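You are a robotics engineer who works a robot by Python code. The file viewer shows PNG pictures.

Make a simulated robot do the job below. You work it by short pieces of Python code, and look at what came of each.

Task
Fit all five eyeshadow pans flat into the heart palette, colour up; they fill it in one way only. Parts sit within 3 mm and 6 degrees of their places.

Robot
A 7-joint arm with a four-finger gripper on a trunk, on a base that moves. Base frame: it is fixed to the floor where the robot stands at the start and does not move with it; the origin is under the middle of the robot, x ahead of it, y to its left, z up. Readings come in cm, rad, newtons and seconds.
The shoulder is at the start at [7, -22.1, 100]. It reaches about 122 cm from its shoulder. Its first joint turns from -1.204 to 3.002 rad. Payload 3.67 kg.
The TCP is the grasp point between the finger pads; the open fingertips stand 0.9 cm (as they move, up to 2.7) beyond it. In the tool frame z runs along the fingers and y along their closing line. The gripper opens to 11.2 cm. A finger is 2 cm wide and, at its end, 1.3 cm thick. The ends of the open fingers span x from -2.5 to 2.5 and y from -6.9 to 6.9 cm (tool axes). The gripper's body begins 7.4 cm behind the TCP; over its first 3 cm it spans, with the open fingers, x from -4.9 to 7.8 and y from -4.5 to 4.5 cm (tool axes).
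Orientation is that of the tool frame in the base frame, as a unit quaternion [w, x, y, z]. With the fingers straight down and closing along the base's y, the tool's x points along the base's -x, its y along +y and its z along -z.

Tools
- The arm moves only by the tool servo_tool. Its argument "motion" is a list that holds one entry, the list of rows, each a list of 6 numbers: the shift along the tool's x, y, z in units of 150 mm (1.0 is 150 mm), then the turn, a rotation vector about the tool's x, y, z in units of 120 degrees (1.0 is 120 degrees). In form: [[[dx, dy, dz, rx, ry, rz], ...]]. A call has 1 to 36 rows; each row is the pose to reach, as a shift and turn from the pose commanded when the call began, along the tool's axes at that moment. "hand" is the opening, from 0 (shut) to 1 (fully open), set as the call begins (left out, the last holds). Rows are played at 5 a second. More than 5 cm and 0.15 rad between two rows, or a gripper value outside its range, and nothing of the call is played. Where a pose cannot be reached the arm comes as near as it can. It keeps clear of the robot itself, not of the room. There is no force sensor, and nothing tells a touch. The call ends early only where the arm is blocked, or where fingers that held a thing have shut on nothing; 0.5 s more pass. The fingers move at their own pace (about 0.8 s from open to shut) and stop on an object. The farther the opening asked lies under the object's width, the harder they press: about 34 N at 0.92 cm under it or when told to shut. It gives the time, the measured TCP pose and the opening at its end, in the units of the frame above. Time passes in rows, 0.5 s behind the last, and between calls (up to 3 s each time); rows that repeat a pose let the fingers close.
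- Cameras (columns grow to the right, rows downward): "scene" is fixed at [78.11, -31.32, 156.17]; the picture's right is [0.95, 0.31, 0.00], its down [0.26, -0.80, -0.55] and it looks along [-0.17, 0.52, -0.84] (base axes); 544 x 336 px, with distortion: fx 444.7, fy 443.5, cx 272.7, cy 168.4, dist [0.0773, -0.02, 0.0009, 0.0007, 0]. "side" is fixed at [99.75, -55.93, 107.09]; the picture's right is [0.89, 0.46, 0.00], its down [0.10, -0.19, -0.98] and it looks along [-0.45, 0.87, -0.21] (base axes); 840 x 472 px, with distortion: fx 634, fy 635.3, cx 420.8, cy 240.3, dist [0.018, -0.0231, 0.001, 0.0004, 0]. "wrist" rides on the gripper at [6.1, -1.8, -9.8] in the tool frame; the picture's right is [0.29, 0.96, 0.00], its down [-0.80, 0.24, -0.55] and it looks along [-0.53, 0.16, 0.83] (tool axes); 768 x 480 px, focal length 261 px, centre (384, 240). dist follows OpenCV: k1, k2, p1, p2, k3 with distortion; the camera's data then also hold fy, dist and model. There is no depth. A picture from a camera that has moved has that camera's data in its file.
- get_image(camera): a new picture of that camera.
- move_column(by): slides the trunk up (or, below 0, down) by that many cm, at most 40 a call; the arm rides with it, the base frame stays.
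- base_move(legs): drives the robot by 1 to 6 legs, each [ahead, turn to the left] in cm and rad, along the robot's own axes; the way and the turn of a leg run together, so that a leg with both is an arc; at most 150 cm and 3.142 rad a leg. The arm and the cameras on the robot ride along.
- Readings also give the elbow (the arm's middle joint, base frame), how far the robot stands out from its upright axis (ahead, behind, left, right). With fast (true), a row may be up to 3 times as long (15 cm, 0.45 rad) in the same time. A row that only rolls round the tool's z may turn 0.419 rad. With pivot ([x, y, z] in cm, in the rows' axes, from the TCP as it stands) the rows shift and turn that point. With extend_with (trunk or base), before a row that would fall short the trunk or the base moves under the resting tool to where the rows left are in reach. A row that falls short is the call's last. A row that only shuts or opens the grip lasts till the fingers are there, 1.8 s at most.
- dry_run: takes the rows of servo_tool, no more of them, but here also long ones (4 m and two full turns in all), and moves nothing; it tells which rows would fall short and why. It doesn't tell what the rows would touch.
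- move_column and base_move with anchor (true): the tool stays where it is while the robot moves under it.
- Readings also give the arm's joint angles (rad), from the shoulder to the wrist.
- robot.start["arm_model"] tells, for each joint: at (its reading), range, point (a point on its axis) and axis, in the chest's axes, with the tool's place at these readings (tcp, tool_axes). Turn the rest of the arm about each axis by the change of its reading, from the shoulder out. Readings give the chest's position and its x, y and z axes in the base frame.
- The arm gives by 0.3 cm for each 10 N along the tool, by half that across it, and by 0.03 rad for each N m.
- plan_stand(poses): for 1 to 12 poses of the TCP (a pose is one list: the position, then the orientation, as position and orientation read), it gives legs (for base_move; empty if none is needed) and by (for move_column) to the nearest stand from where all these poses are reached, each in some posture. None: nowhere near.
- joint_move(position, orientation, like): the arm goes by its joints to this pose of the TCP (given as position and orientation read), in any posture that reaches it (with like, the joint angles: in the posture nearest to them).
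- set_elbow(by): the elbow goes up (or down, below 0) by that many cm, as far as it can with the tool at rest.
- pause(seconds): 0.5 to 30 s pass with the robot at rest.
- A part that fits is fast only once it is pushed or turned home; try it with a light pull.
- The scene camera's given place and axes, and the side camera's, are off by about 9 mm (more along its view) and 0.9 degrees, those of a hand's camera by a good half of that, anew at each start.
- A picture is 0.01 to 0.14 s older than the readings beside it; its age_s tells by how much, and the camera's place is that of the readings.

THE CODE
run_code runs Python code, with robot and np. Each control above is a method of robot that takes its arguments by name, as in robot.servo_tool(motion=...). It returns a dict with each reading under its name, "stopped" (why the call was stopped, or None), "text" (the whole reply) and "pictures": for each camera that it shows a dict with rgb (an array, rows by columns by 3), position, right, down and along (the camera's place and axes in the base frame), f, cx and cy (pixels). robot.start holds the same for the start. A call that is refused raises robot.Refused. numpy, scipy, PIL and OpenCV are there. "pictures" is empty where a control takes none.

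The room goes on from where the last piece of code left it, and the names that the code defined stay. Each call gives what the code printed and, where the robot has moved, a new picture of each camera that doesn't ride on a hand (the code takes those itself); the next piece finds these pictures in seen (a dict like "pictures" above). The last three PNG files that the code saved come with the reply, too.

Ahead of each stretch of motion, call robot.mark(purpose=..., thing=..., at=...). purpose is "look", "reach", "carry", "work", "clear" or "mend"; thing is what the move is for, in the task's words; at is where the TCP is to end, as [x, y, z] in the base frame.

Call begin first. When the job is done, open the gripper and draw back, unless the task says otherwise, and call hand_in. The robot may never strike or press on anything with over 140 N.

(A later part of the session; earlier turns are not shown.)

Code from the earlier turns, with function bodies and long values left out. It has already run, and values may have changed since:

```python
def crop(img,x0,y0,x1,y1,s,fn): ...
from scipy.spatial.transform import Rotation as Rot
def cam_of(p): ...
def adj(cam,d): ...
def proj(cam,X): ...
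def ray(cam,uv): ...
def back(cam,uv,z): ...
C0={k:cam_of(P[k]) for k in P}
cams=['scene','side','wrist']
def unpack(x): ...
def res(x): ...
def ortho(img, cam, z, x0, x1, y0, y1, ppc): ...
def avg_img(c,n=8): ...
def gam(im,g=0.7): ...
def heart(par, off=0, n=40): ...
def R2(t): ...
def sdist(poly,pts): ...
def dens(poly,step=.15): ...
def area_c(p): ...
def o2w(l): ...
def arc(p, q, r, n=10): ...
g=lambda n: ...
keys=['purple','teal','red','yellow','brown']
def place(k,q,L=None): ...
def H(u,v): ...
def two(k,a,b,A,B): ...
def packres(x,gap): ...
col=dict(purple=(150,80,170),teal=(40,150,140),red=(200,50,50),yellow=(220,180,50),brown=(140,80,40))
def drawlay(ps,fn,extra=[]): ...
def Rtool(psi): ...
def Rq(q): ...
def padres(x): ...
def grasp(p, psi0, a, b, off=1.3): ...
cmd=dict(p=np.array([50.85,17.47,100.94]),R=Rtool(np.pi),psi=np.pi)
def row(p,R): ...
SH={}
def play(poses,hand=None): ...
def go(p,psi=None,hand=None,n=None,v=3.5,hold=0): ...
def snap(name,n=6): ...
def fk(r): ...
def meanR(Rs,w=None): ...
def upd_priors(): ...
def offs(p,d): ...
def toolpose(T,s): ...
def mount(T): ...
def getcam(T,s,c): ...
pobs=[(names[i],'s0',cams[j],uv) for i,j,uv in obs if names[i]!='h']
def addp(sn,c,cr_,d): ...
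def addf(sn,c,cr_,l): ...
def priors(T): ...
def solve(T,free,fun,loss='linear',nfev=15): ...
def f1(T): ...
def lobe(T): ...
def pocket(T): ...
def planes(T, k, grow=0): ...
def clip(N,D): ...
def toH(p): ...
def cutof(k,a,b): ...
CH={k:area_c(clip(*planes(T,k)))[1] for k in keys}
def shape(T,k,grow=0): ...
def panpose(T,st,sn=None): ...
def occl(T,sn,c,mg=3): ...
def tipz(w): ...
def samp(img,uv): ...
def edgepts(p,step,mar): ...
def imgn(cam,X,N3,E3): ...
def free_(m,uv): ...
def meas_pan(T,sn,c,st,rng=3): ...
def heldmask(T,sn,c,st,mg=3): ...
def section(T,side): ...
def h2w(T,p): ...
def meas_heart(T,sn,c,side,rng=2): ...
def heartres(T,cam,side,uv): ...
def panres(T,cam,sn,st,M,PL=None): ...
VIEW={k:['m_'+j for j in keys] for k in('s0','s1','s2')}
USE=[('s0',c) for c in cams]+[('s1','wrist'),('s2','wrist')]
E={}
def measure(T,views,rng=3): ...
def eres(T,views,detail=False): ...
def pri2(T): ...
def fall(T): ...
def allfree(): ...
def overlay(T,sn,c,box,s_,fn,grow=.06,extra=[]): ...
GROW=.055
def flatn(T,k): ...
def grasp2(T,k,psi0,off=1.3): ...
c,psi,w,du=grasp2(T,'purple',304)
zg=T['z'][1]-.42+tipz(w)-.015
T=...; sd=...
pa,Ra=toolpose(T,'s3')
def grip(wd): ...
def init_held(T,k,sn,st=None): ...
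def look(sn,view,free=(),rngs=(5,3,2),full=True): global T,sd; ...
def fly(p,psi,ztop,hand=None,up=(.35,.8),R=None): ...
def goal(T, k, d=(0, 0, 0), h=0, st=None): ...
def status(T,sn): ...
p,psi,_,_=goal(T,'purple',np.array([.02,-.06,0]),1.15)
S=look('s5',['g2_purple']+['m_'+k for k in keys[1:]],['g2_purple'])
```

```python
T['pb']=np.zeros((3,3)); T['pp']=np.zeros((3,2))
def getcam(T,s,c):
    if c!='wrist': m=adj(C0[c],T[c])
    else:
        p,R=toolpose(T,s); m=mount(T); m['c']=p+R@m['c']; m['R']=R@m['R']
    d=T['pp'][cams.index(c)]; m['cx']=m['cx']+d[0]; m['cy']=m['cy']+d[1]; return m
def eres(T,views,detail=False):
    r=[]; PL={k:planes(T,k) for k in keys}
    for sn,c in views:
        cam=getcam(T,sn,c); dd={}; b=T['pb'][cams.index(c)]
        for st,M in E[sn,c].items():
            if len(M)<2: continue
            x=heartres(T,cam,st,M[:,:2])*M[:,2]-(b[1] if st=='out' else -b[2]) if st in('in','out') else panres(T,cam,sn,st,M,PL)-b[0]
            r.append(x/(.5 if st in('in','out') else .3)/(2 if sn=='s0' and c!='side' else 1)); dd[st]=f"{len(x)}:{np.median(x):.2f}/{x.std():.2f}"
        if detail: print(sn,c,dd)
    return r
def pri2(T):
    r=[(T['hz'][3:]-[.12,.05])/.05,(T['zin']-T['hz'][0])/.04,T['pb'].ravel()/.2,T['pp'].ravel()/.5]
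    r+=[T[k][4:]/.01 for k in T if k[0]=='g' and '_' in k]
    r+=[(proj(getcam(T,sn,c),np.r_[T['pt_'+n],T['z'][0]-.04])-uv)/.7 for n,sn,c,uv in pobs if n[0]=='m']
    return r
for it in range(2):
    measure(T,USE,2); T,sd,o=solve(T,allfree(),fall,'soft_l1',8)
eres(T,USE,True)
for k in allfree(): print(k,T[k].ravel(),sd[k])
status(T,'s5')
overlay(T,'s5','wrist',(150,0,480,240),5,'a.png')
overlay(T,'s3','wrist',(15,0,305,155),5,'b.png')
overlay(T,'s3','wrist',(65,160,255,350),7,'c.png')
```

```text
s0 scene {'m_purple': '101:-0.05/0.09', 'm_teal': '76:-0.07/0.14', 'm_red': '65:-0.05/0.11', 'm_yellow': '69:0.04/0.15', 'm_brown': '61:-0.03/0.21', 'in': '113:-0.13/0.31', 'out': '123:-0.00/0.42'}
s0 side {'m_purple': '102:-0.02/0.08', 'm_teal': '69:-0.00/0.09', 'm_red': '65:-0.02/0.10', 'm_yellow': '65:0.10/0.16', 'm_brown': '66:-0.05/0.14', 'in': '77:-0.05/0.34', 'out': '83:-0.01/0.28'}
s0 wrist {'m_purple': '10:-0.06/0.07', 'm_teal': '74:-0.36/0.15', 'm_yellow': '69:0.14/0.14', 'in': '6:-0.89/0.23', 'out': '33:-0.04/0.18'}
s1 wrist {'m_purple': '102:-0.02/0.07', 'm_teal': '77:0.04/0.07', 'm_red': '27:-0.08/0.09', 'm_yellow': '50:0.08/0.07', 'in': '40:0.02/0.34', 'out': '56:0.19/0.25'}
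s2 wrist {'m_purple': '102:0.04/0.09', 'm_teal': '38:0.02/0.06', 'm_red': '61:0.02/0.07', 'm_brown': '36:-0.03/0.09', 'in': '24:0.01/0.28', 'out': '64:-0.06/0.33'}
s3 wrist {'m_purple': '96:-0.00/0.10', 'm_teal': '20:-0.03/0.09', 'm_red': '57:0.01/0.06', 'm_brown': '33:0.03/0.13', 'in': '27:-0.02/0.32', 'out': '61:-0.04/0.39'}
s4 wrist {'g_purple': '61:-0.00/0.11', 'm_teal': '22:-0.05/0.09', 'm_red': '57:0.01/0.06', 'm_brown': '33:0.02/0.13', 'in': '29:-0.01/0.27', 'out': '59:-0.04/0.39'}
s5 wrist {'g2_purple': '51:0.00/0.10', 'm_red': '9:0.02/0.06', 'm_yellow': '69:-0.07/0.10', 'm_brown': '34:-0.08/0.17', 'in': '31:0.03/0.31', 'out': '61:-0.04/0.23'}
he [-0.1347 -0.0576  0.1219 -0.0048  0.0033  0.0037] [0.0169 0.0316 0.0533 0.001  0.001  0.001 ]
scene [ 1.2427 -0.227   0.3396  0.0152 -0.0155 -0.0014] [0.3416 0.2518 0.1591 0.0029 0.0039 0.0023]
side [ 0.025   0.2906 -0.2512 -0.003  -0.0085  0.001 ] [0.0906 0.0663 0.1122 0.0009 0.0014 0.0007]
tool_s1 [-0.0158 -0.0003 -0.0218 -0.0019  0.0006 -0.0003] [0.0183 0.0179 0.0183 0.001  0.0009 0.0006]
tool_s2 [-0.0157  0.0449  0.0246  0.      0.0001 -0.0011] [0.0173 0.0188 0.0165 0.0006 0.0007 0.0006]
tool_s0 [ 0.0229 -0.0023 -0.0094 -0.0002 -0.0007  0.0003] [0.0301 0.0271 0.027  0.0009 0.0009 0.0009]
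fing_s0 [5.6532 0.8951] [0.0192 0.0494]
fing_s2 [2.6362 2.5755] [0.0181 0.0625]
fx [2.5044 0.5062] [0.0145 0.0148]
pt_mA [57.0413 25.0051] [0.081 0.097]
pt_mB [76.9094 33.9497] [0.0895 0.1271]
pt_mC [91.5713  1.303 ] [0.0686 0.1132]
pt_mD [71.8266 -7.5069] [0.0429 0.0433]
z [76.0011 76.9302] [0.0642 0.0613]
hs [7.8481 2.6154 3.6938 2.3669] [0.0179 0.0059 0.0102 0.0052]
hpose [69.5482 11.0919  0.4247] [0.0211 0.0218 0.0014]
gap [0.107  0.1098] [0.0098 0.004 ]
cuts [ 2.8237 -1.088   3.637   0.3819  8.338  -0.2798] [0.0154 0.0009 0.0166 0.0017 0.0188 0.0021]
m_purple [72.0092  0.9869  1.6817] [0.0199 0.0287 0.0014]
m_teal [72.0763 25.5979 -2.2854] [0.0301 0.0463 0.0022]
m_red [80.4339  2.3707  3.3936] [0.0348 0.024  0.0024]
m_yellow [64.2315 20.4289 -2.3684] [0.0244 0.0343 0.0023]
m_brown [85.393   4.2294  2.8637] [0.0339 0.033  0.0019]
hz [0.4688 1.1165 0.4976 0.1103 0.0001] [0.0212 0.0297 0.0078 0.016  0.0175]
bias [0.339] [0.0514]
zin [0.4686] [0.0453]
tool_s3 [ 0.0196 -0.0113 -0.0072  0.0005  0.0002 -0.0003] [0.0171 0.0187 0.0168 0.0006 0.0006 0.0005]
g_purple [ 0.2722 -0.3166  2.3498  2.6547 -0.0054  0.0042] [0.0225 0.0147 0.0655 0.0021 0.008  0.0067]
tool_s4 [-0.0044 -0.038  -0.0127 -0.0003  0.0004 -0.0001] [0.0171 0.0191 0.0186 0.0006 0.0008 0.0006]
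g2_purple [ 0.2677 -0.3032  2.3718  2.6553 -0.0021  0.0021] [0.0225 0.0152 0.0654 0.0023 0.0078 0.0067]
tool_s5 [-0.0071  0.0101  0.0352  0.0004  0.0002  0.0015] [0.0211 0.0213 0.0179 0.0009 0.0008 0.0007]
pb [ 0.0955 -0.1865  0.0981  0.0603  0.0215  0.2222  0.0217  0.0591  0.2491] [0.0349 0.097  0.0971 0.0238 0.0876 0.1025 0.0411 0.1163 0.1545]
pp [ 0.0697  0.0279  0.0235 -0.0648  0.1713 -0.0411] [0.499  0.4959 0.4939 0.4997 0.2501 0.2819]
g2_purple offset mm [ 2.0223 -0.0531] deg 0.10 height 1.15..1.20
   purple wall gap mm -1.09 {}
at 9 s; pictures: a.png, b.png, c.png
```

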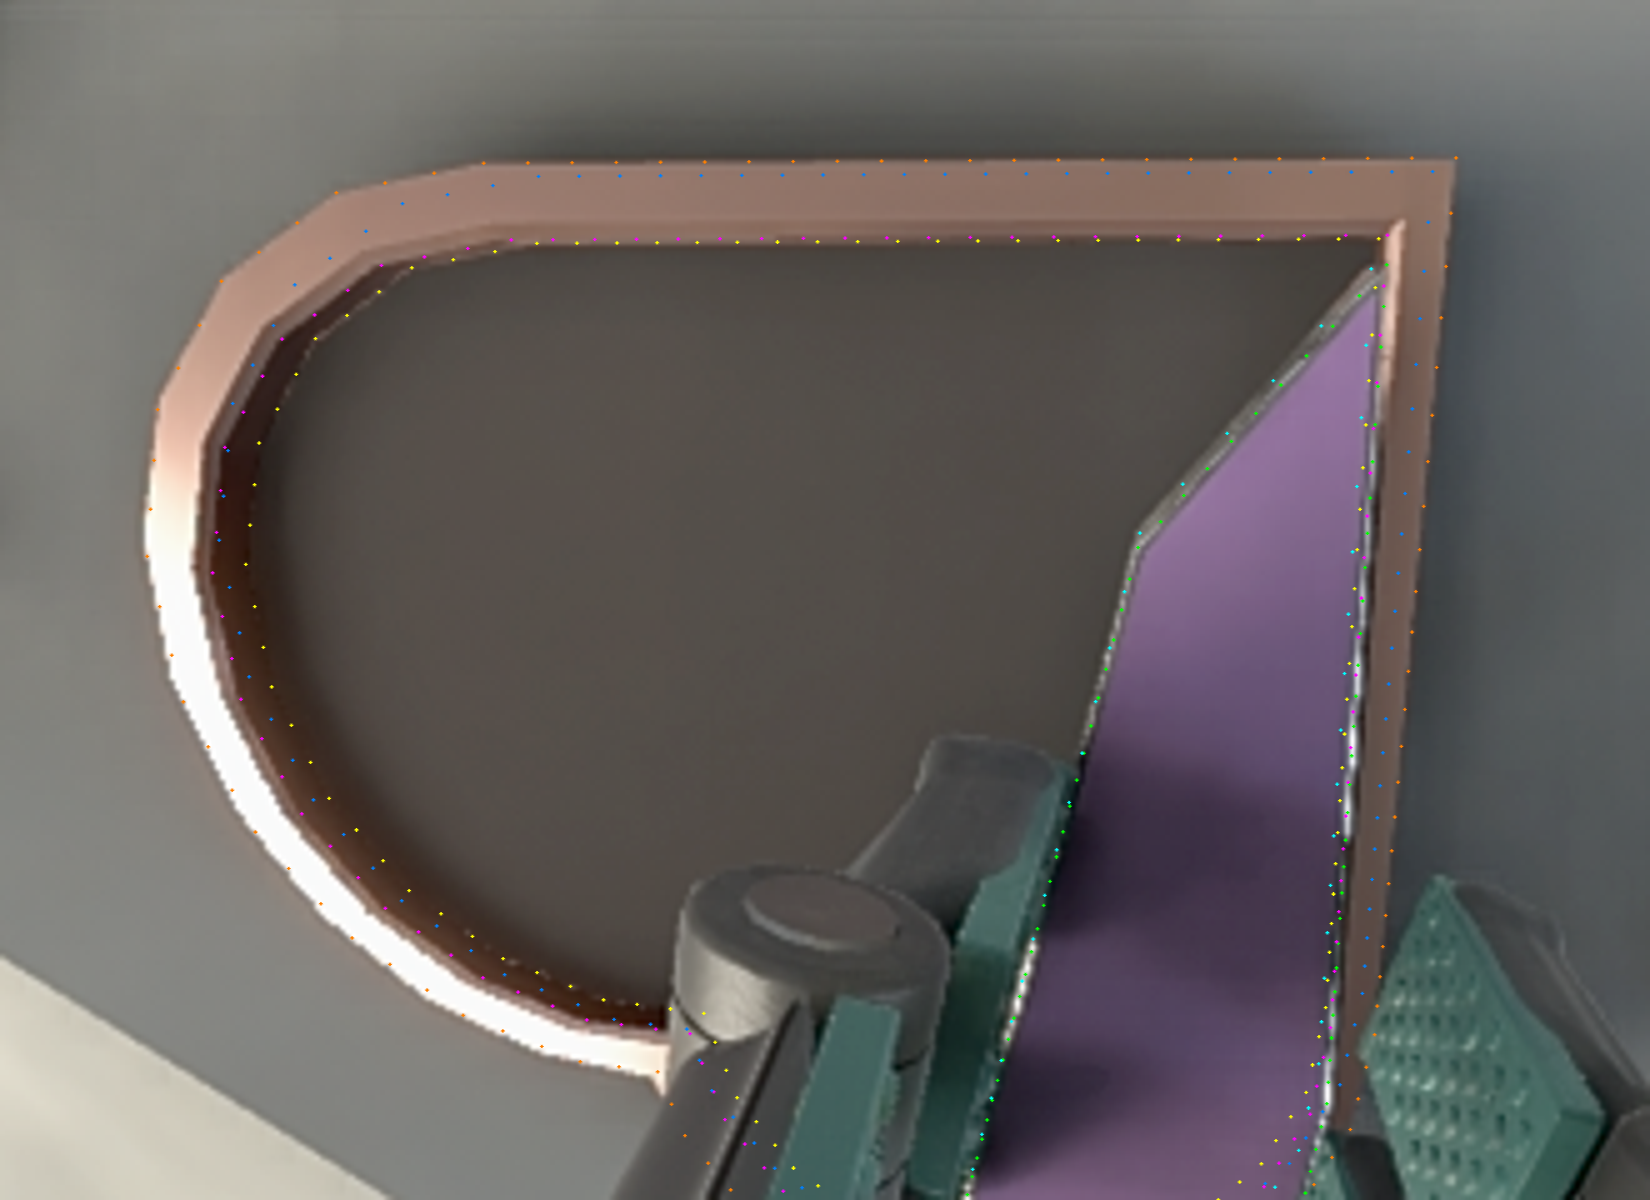

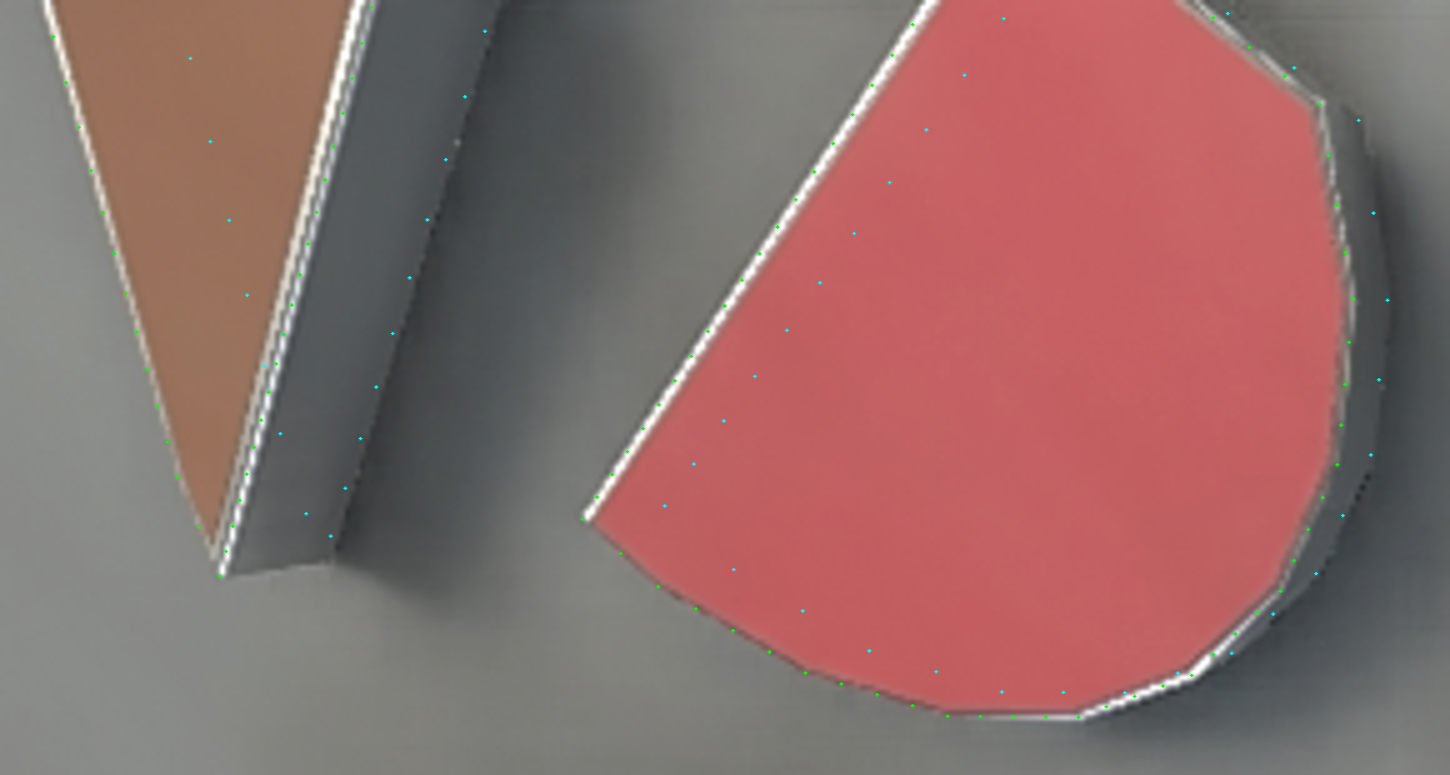

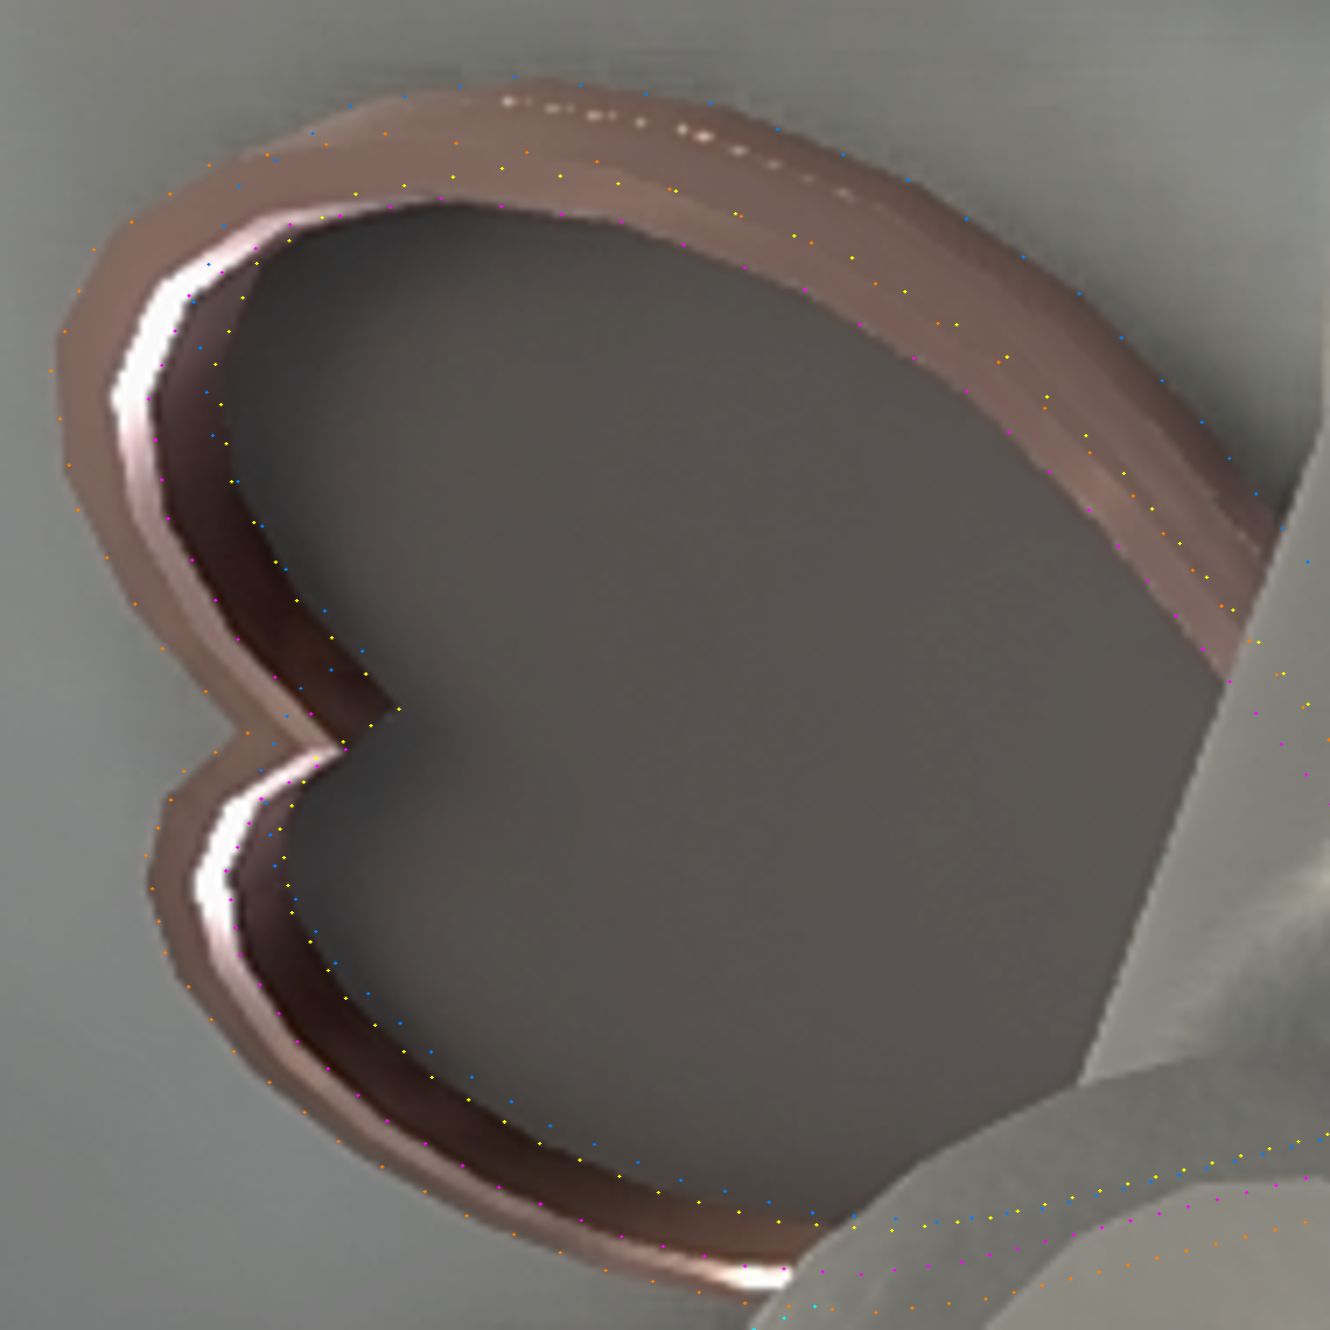

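```python
GROW=.062
def step(sn,k,st,d,h,n=3,gain=1.):
    p,psi,_,_=goal(T,k,np.array(d,float),h,st); pa,Ra=toolpose(T,sn)
    q=T[st][:3]; e=(pa+Ra@q)-(cmd['p']+cmd['R']@q); ez=Rot.from_matrix(Ra@cmd['R'].T).as_rotvec()[2]
    psi+=2*np.pi*np.round((cmd['psi']-psi)/2/np.pi)
    print('move',p-gain*e-cmd['p'],psi-gain*ez-cmd['psi'])
    return go(p-gain*e,psi-gain*ez,n=n)
r=step('s5','purple','g2_purple',(.04,-.13,0),.4,gain=.7)
S=look('s6',VIEW['s5'],[],(4,2)); status(T,'s6')
overlay(T,'s6','wrist',(130,0,500,310),4,'a.png'); overlay(T,'s6','side',(435,300,575,390),10,'b.png')
```

```text
move [-0.0539 -0.1512 -0.7632] -0.0014415934681437648
t 10.4 stopped None pos [73.43, 16.69, 80.25] err [-0.0108 -0.0605  0.1075] rot err [-0.0027 -0.0036  0.0034] grip 3.66 j [2.238, -0.101, 0.705, 1.536, -0.632, -0.909, 0.054]
s6 tool from camera [73.5109 16.7732 80.2494] err [0.0701 0.0228 0.1069] rot err mrad [-1.5153 -0.2881  1.1265]
s6 wrist {'g2_purple': '52:0.00/0.15', 'm_red': '10:-0.00/0.09', 'm_yellow': '68:-0.03/0.10', 'm_brown': '30:-0.17/0.17', 'in': '30:0.16/0.26', 'out': '54:-0.11/0.32'}
tool [73.4931 16.7594 80.2289] err [0.0523 0.0089 0.0864] [-0.0032 -0.0006  0.0048] corr [ 0.0024  0.0188 -0.0052  0.0009  0.0011  0.0001]
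g2_purple offset mm [-0.1949 -1.6265] deg 0.24 height 0.43..0.52
   purple wall gap mm -0.23 {}
at 10 s; pictures: scene, side, a.png, b.png
```

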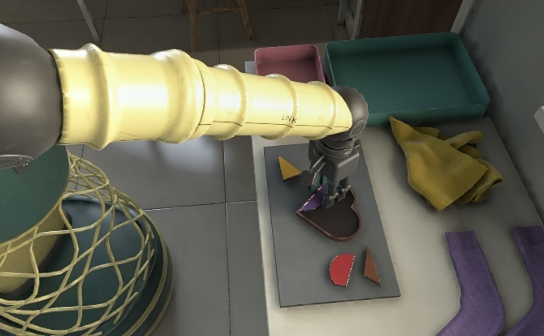

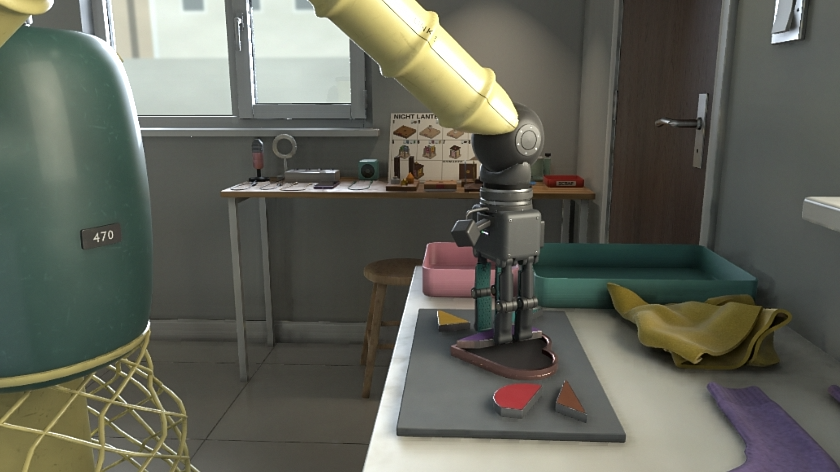

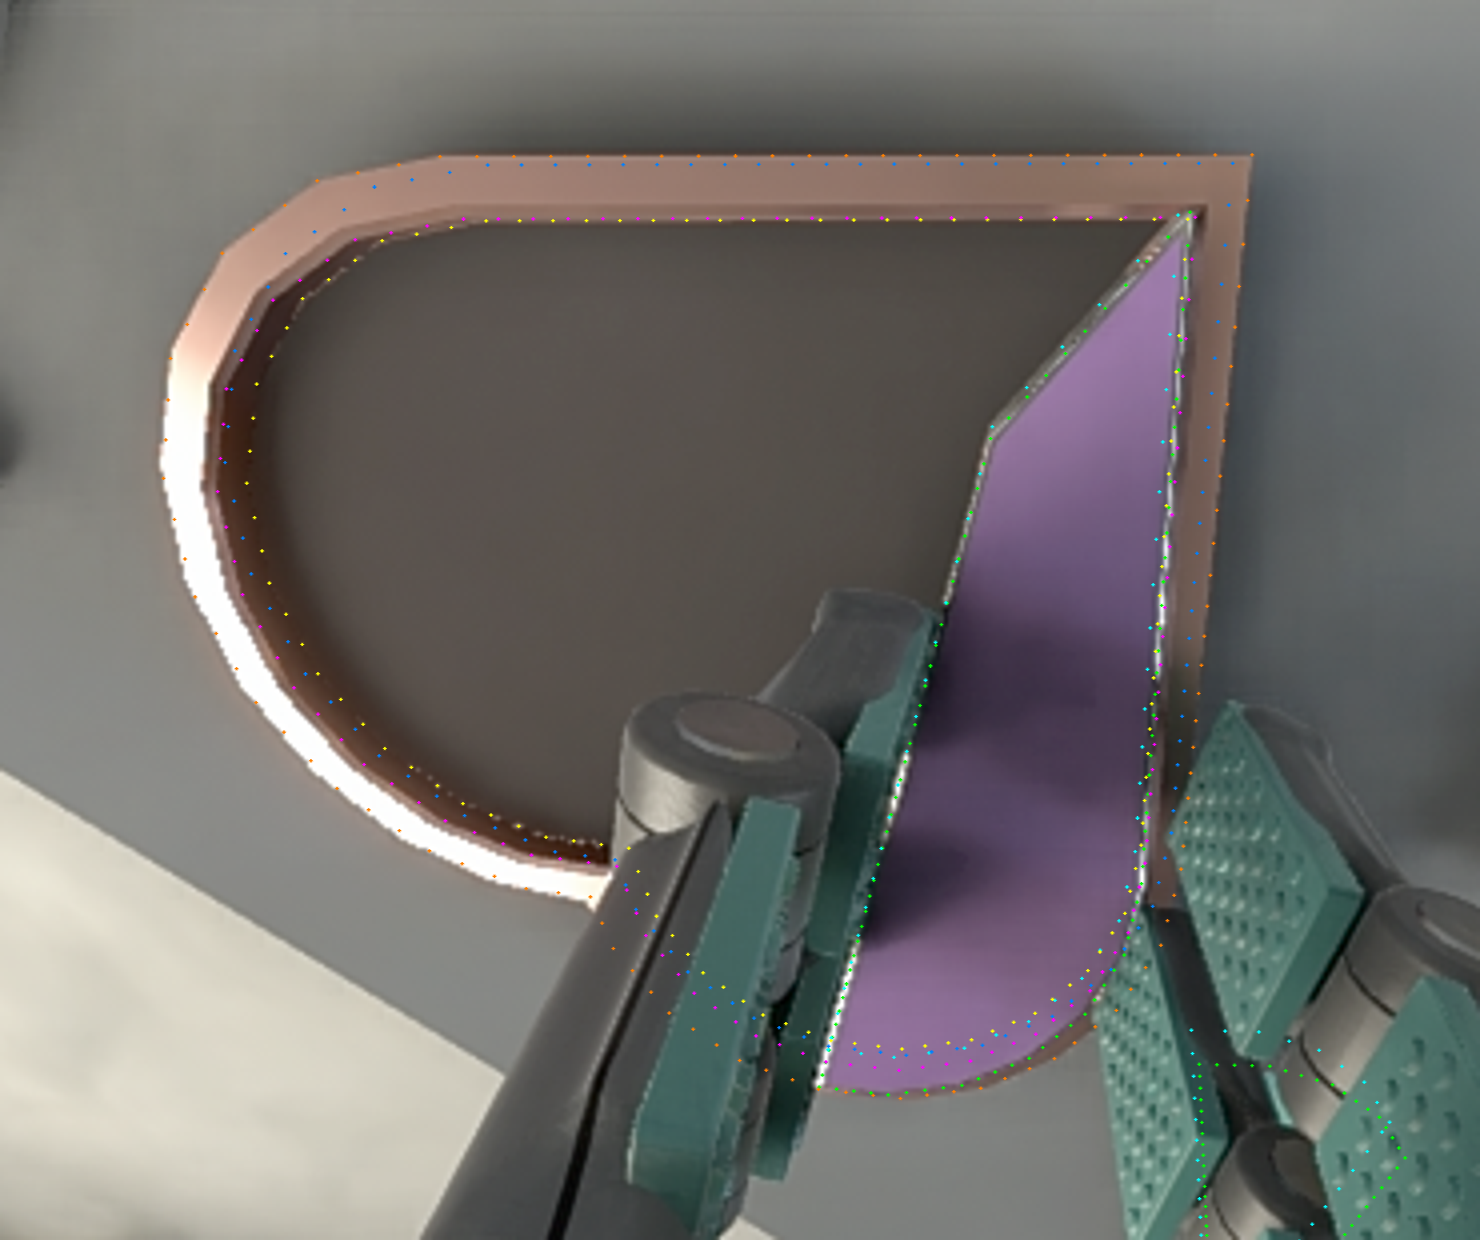

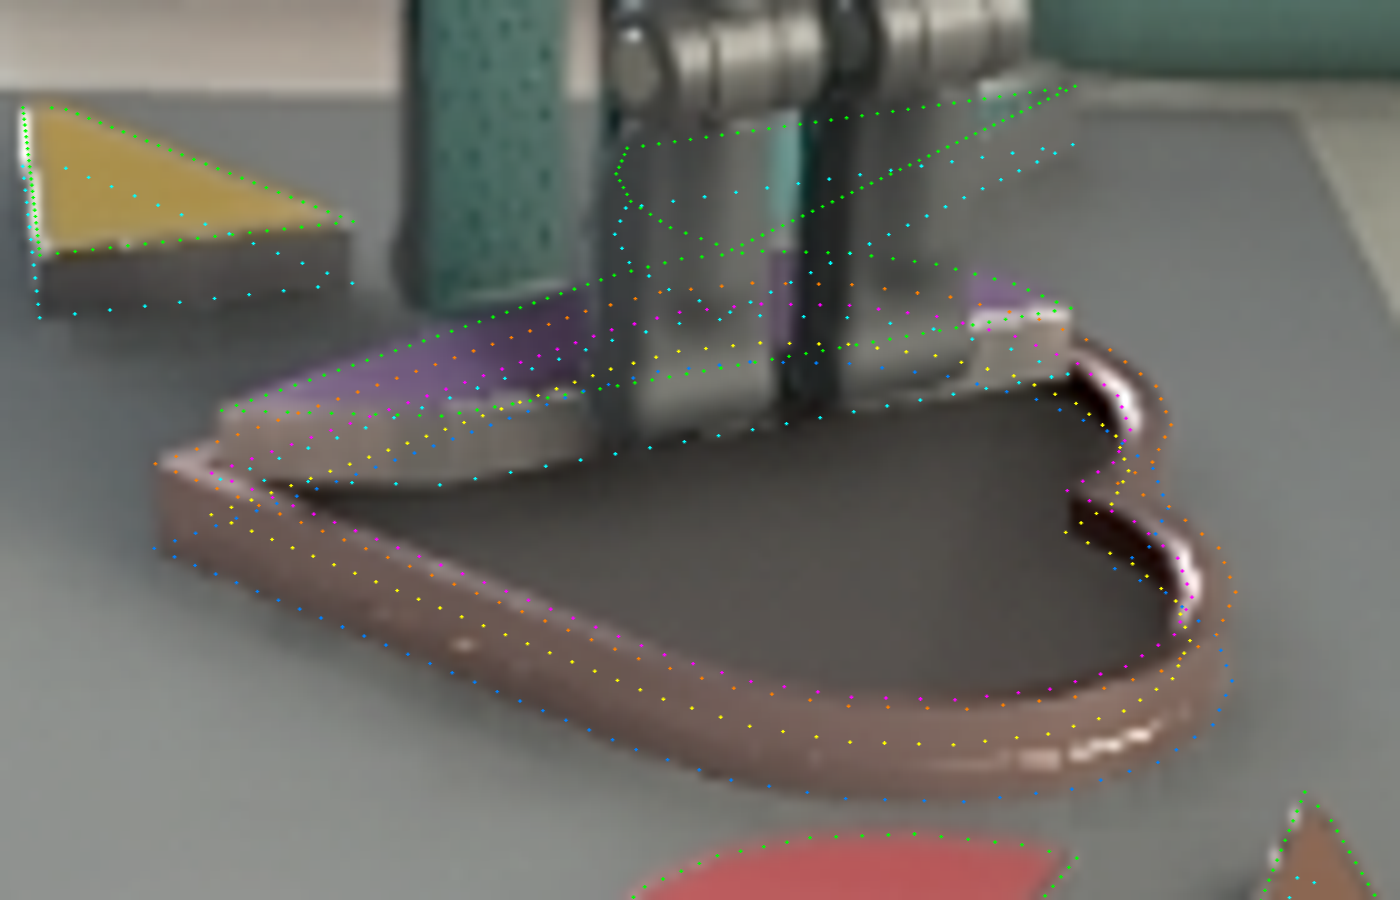

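```python
r=step('s6','purple','g2_purple',(-.01,.06,0),.07,gain=.85)
T['g3_purple']=T['g2_purple'].copy()
S=look('s7',['g3_purple']+VIEW['s5'][1:],['g3_purple'],(4,2),full=False); status(T,'s7')
overlay(T,'s7','wrist',(130,0,500,310),4,'a.png'); overlay(T,'s7','side',(435,300,575,390),10,'b.png')
```

```text
move [-0.0749  0.207  -0.3894] -0.0034413279916201134
t 11.1 stopped None pos [73.47, 16.89, 79.94] err [ 0.1041 -0.0675  0.1869] rot err [-0.0045  0.      0.0024] grip 3.66 j [2.236, -0.105, 0.703, 1.534, -0.63, -0.904, 0.061]
s7 tool from camera [73.4103 16.9075 79.879 ] err [ 0.0444 -0.05    0.1259] rot err mrad [-2.118  -1.6735  0.2373]
s7 wrist {'g3_purple': '51:-0.00/0.11', 'm_red': '9:-0.02/0.07', 'm_yellow': '68:-0.06/0.11', 'm_brown': '27:-0.16/0.23', 'in': '31:-0.14/0.28', 'out': '59:-0.05/0.43'}
tool [73.4113 16.8695 79.9158] err [ 0.0454 -0.088   0.1627] [-0.0032 -0.0009  0.0028] corr [-0.0649 -0.0345 -0.0301  0.0004  0.001   0.0007]
g3_purple [ 0.2637 -0.2991  2.3429  2.6513 -0.0087  0.0243] [0.0069 0.0075 0.0294 0.0021 0.0087 0.0075]
g3_purple offset mm [-0.4782 -0.2455] deg -0.27 height 0.04..0.35
   purple wall gap mm -0.10 {}
at 11 s; pictures: scene, side, a.png, b.png
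```

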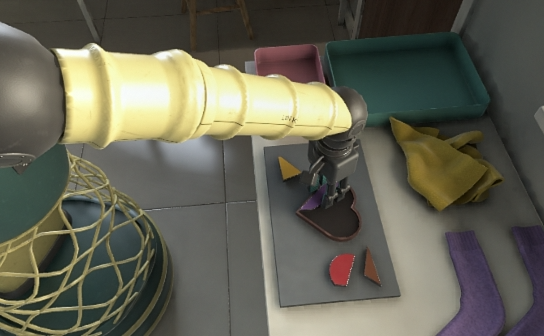

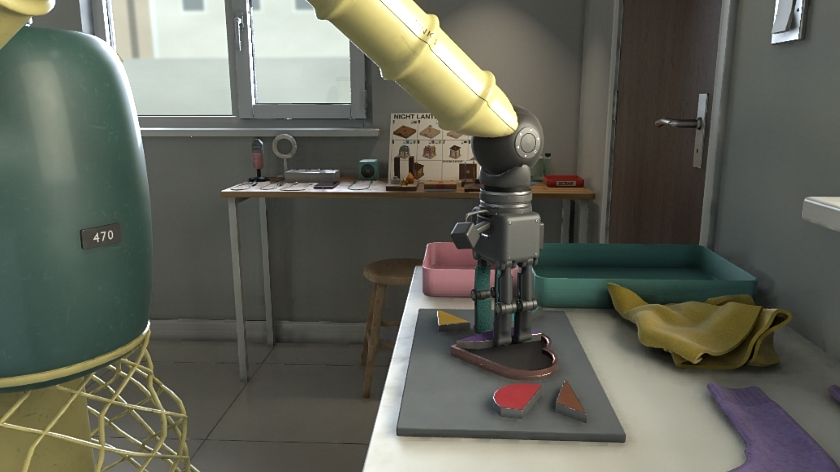

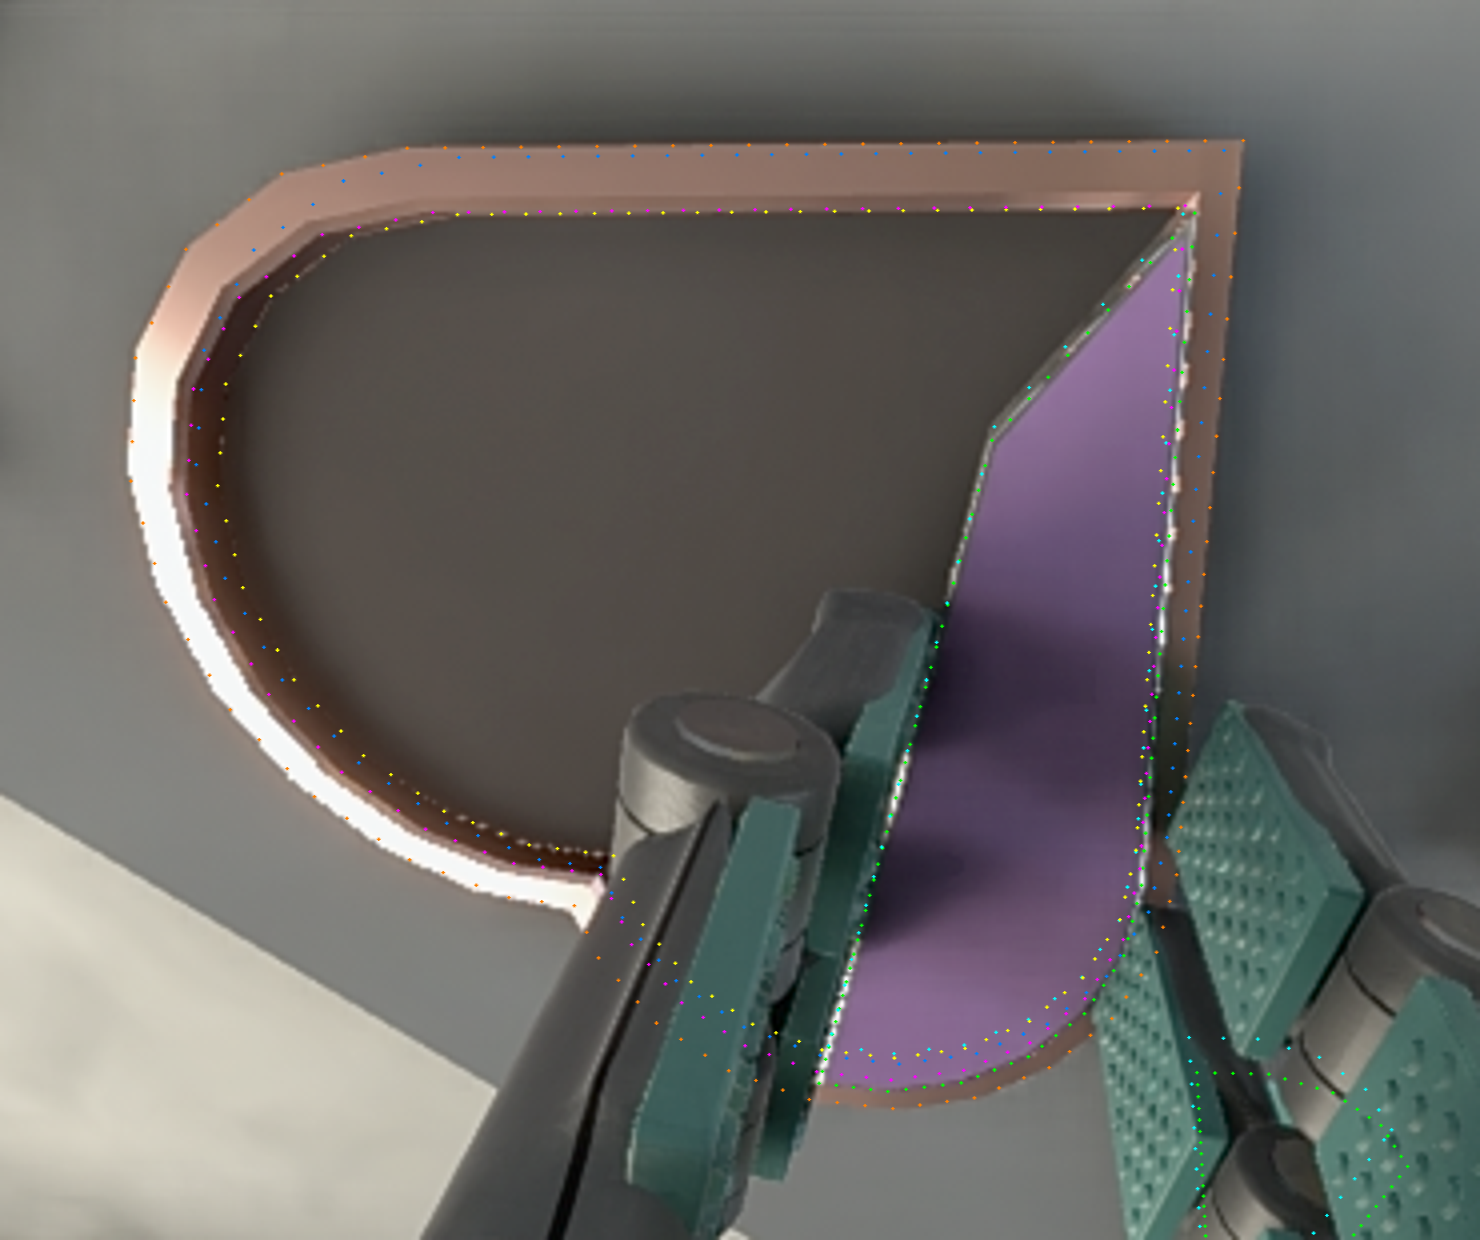

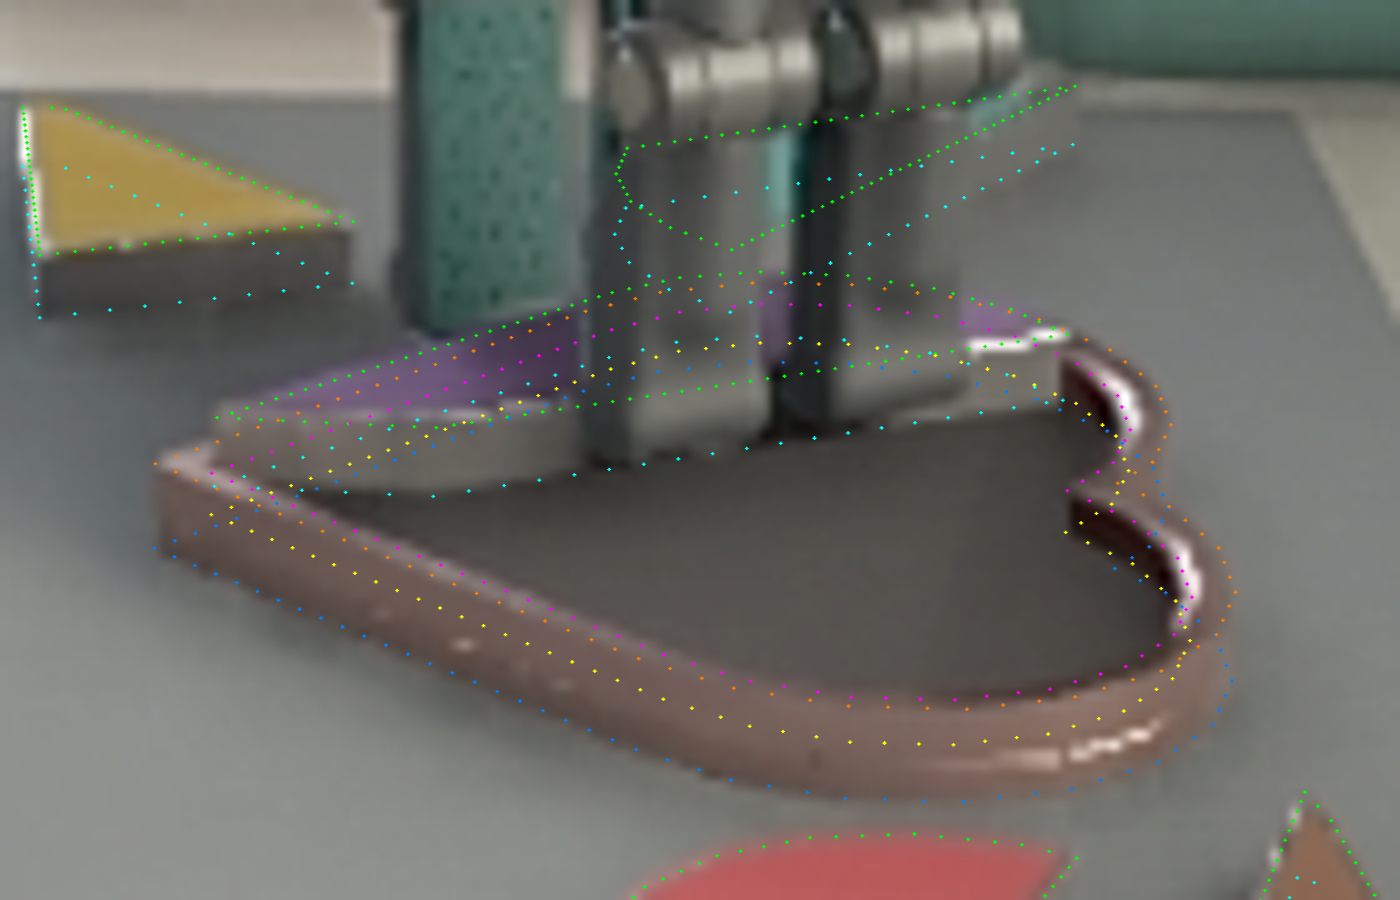

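```python
TILT={}
def pri2(T):
    r=[(T['hz'][3:]-[.12,.05])/.05,(T['zin']-T['hz'][0])/.04,T['pb'].ravel()/.2,T['pp'].ravel()/.5]
    r+=[T[k][4:]/TILT.get(k,.012) for k in T if k[0]=='g' and '_' in k]
    r+=[(proj(getcam(T,sn,c),np.r_[T['pt_'+n],T['z'][0]-.04])-uv)/.7 for n,sn,c,uv in pobs if n[0]=='m']
    return r
TILT['g3_purple']=.1
def meas_pan(T,sn,c,st,rng=3):
    k=st.split('_')[1]; cam=getcam(T,sn,c); img=SH[sn][c]['rgb'].astype(float); p,R=panpose(T,st,sn); m=occl(T,sn,c,2)
    for s2_ in VIEW[sn]:
        if s2_[0]=='g' and s2_!=st: m|=heldmask(T,sn,c,s2_,1)
    X,N=edgepts(shape(T,k),.22,.35); N3=np.c_[N,0*N[:,0]]@R.T
    uv,n,e,sc=imgn(cam,p+np.c_[X,0*X[:,0]]@R.T,N3,np.cross(R[:,2],N3)); ok=free_(m,uv)
    ch=np.array(col[k],float); ch-=ch.mean(); ch/=np.linalg.norm(ch); ts=np.arange(-rng-1,rng+1.01,.25); out=[]
    idx=np.nonzero(ok)[0]
    PR=samp(img,uv[idx,None,None]+ts[None,:,None,None]*n[idx,None,None]+np.array([-1,0,1.])[None,None,:,None]*e[idx,None,None]).mean(2)
    for i,pr in zip(idx,PR):
        a=pr@ch; cin=pr[:5].mean(0); ain=a[:5].mean()
        if ain<15 or ain<.88*np.linalg.norm(cin-cin.mean()) or a[:5].std()>.12*ain: continue
        j=np.nonzero(a<ain/2)[0]
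        if not len(j) or j[0]>len(ts)-4: continue
        j=j[0]; t=ts[j-1]+.25*(a[j-1]-ain/2)/(a[j-1]-a[j])
        out.append([*(uv[i]+t*n[i]),sc[i],np.clip((pr[j:j+5].mean(1).max()-130)/120,0,1)])
    return np.array(out).reshape(-1,4)
def relook(sn,free,cs=('wrist','side'),rngs=(2.5,2,2)):
    global T,sd
    v=[(sn,c) for c in cs]
    for rg in rngs:
        measure(T,v,rg); T,sd,o=solve(T,['tool_'+sn]+list(free),lambda U:np.concatenate([U['tool_'+sn]/[.03,.03,.03,.001,.001,.001]]+pri2(U)+[(U[k][2:3]-T[k][2])/.1 for k in free if k[0]=='g']+eres(U,v)),'soft_l1',10)
    eres(T,v,True)
    for k in free: print(k,T[k],sd[k])
relook('s7',['g3_purple']); o_=status(T,'s7')
print(np.c_[o_['purple'],-10*sdist(pocket(T),o_['purple'])])
overlay(T,'s7','wrist',(385,25,455,95),16,'a.png'); overlay(T,'s7','side',(435,300,575,390),10,'b.png')
```

```text
s7 wrist {'g3_purple': '54:-0.01/0.13', 'm_red': '9:-0.05/0.07', 'm_yellow': '68:-0.06/0.11', 'm_brown': '27:-0.17/0.24', 'in': '31:-0.01/0.30', 'out': '58:-0.06/0.43'}
s7 side {'g3_purple': '19:0.01/0.19', 'm_red': '65:-0.03/0.10', 'm_yellow': '65:0.01/0.20', 'm_brown': '66:-0.01/0.14', 'in': '22:0.67/0.63', 'out': '57:-0.06/0.29'}
g3_purple [ 0.2618 -0.3068  2.2805  2.6528 -0.0014  0.0382] [0.0063 0.0068 0.0091 0.0016 0.0075 0.002 ]
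g3_purple offset mm [-0.4333 -0.3034] deg -0.21 height 0.05..0.51
   purple wall gap mm 0.09 {}
[[10.9689  4.2957  1.4195]
 [10.3523  5.1439  1.3712]
 [ 9.4248  5.8159  1.2301]
 [ 8.3348  6.1671  1.0154]
 [ 7.19    6.1629  0.7509]
 [ 6.1032  5.8036  0.4647]
 [ 5.1785  5.1224  0.3138]
 [ 0.0389  0.0259  0.0914]
 [ 2.7381  0.0161 19.2251]]
at 11 s; pictures: a.png, b.png
```

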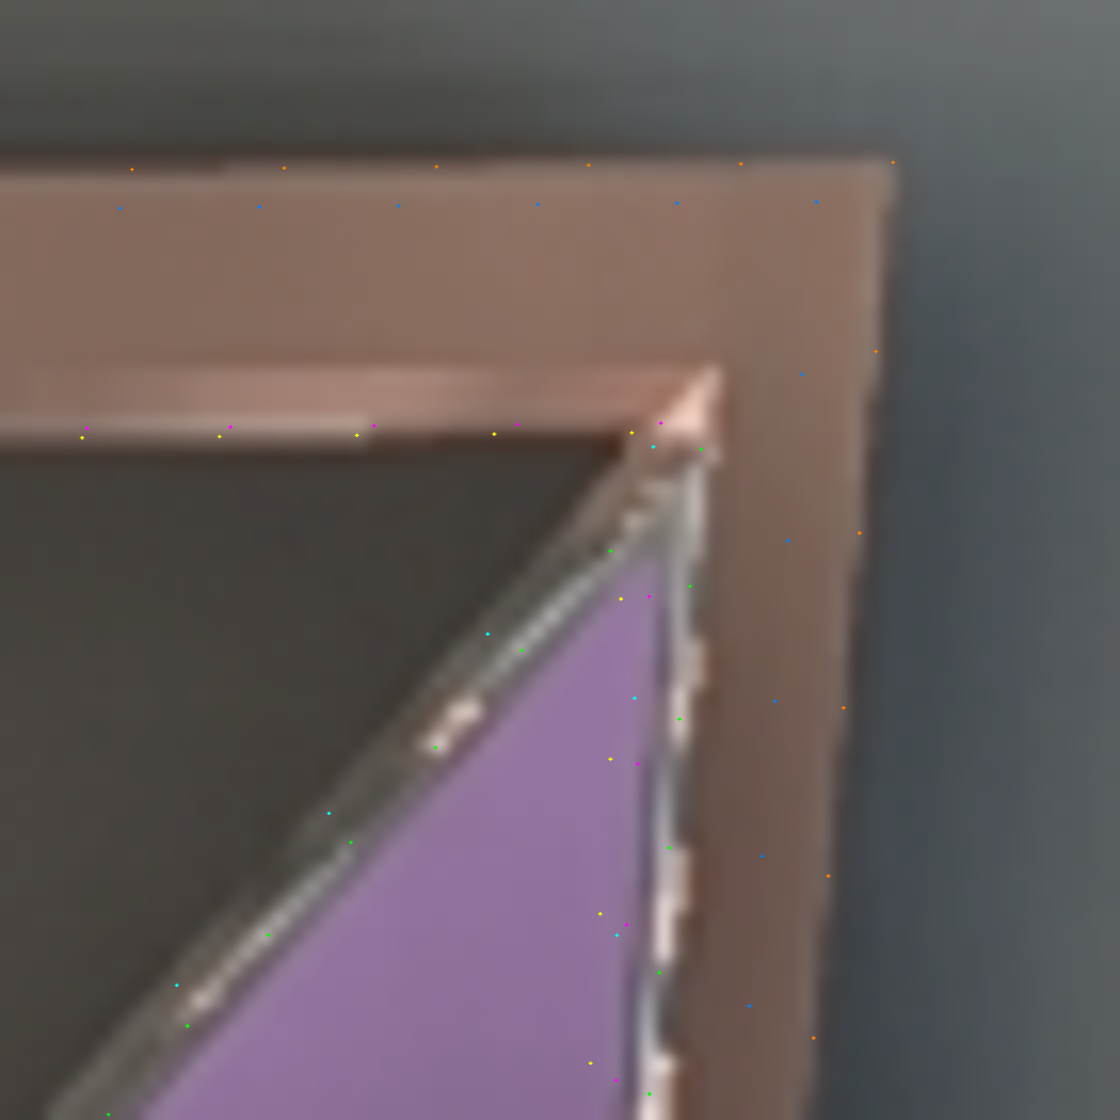

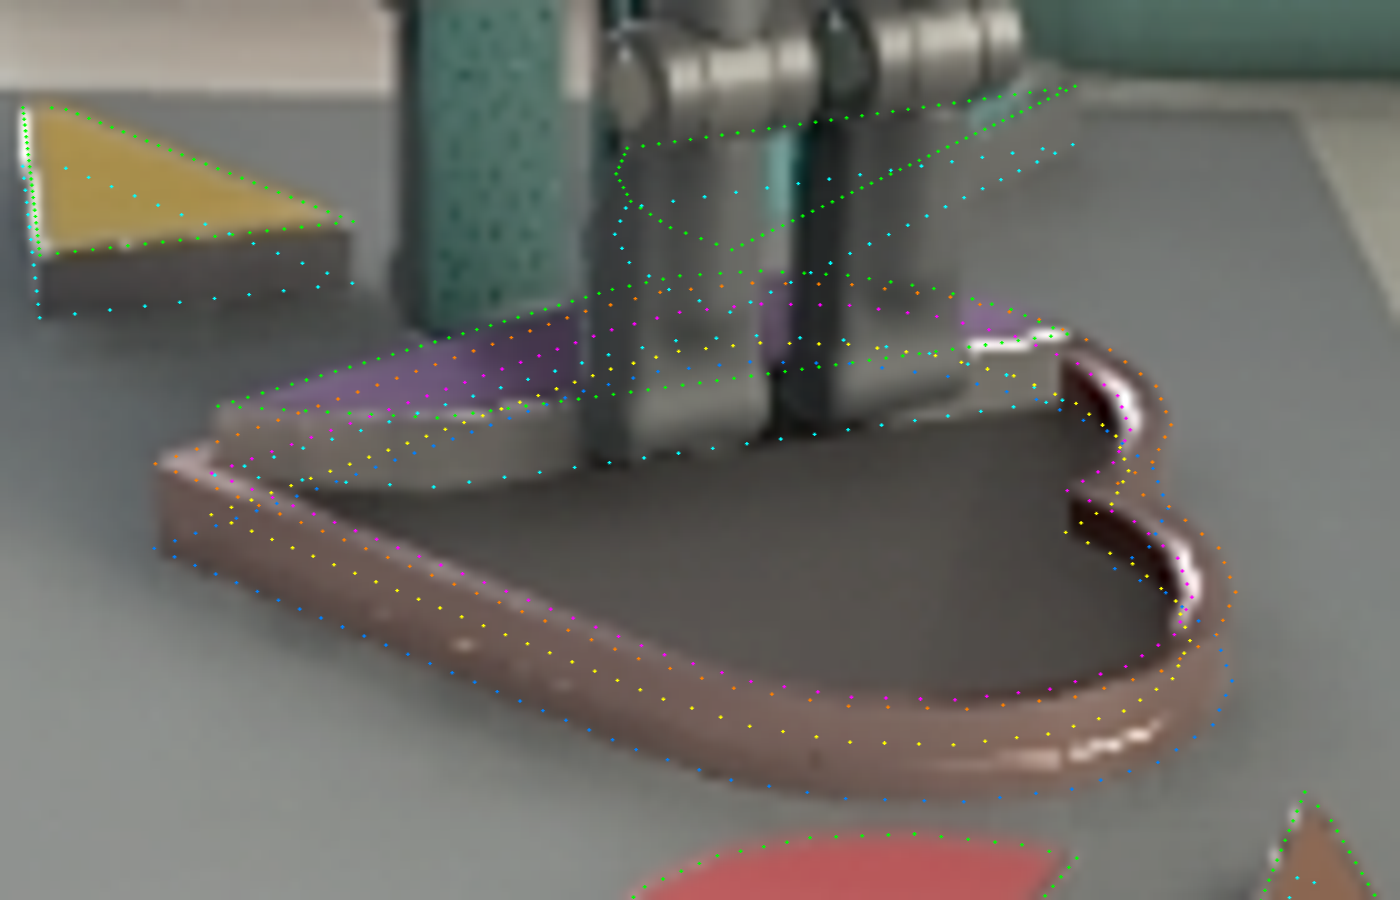

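```python
USE.append(('s7','side')); E['s7','side']={k:v for k,v in E['s7','side'].items() if k[0]=='g'}
r=go(cmd['p']+[.06,.08,0],cmd['psi']+.003,n=2)
T['g4_purple']=T['g3_purple'].copy(); TILT['g4_purple']=.1
S=look('s8',['g4_purple']+VIEW['s5'][1:],['g4_purple'],(4,2),full=False); relook('s8',['g4_purple']); o_=status(T,'s8')
print(np.c_[o_['purple'],-10*sdist(pocket(T),o_['purple'])])
overlay(T,'s8','wrist',(130,0,500,310),4,'a.png'); overlay(T,'s8','side',(435,300,575,390),10,'b.png')
```

```text
t 11.9 stopped None pos [73.44, 16.99, 79.91] err [ 0.0141 -0.0475  0.1569] rot err [-0.0009 -0.0027 -0.0006] grip 3.66 j [2.234, -0.105, 0.703, 1.534, -0.63, -0.902, 0.059]
s8 tool from camera [73.3381 17.0042 79.8631] err [-0.0878 -0.0334  0.1099] rot err mrad [ 1.5012 -2.7843 -2.2459]
s8 wrist {'g4_purple': '56:0.01/0.12', 'm_red': '9:0.03/0.11', 'm_yellow': '69:-0.08/0.10', 'm_brown': '26:-0.17/0.19', 'in': '32:0.08/0.35', 'out': '55:-0.06/0.33'}
tool [73.4283 16.944  79.9055] err [ 0.0024 -0.0935  0.1523] [-0.0002 -0.0012  0.0009] corr [-0.004  -0.0416  0.0192  0.0008  0.0013  0.0005]
g4_purple [ 0.2639 -0.3051  2.3271  2.6506 -0.0107  0.0273] [0.0068 0.0072 0.0312 0.0022 0.0117 0.0079]
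s8 wrist {'g4_purple': '56:0.01/0.13', 'm_red': '9:0.03/0.11', 'm_yellow': '69:-0.07/0.10', 'm_brown': '26:-0.17/0.20', 'in': '32:0.07/0.35', 'out': '54:-0.07/0.34'}
s8 side {'g4_purple': '19:0.05/0.18', 'm_red': '65:-0.03/0.10', 'm_yellow': '65:0.01/0.20', 'm_brown': '66:-0.03/0.14', 'in': '21:0.25/0.57', 'out': '63:-0.07/0.25'}
g4_purple [ 0.263  -0.3098  2.2765  2.6521 -0.0036  0.0384] [0.0062 0.0066 0.0092 0.0016 0.0073 0.002 ]
g4_purple offset mm [0.0733 0.3336] deg -0.18 height 0.04..0.49
   purple wall gap mm 0.00 {}
[[11.0194  4.3655  0.5993]
 [10.4025  5.2135  0.513 ]
 [ 9.4748  5.8851  0.4193]
 [ 8.3847  6.2358  0.3325]
 [ 7.2399  6.231   0.2634]
 [ 6.1532  5.8711  0.2201]
 [ 5.2287  5.1894  0.189 ]
 [ 0.0908  0.09    0.0044]
 [ 2.7901  0.0816 19.1289]]
at 12 s; pictures: scene, side, a.png, b.png
```

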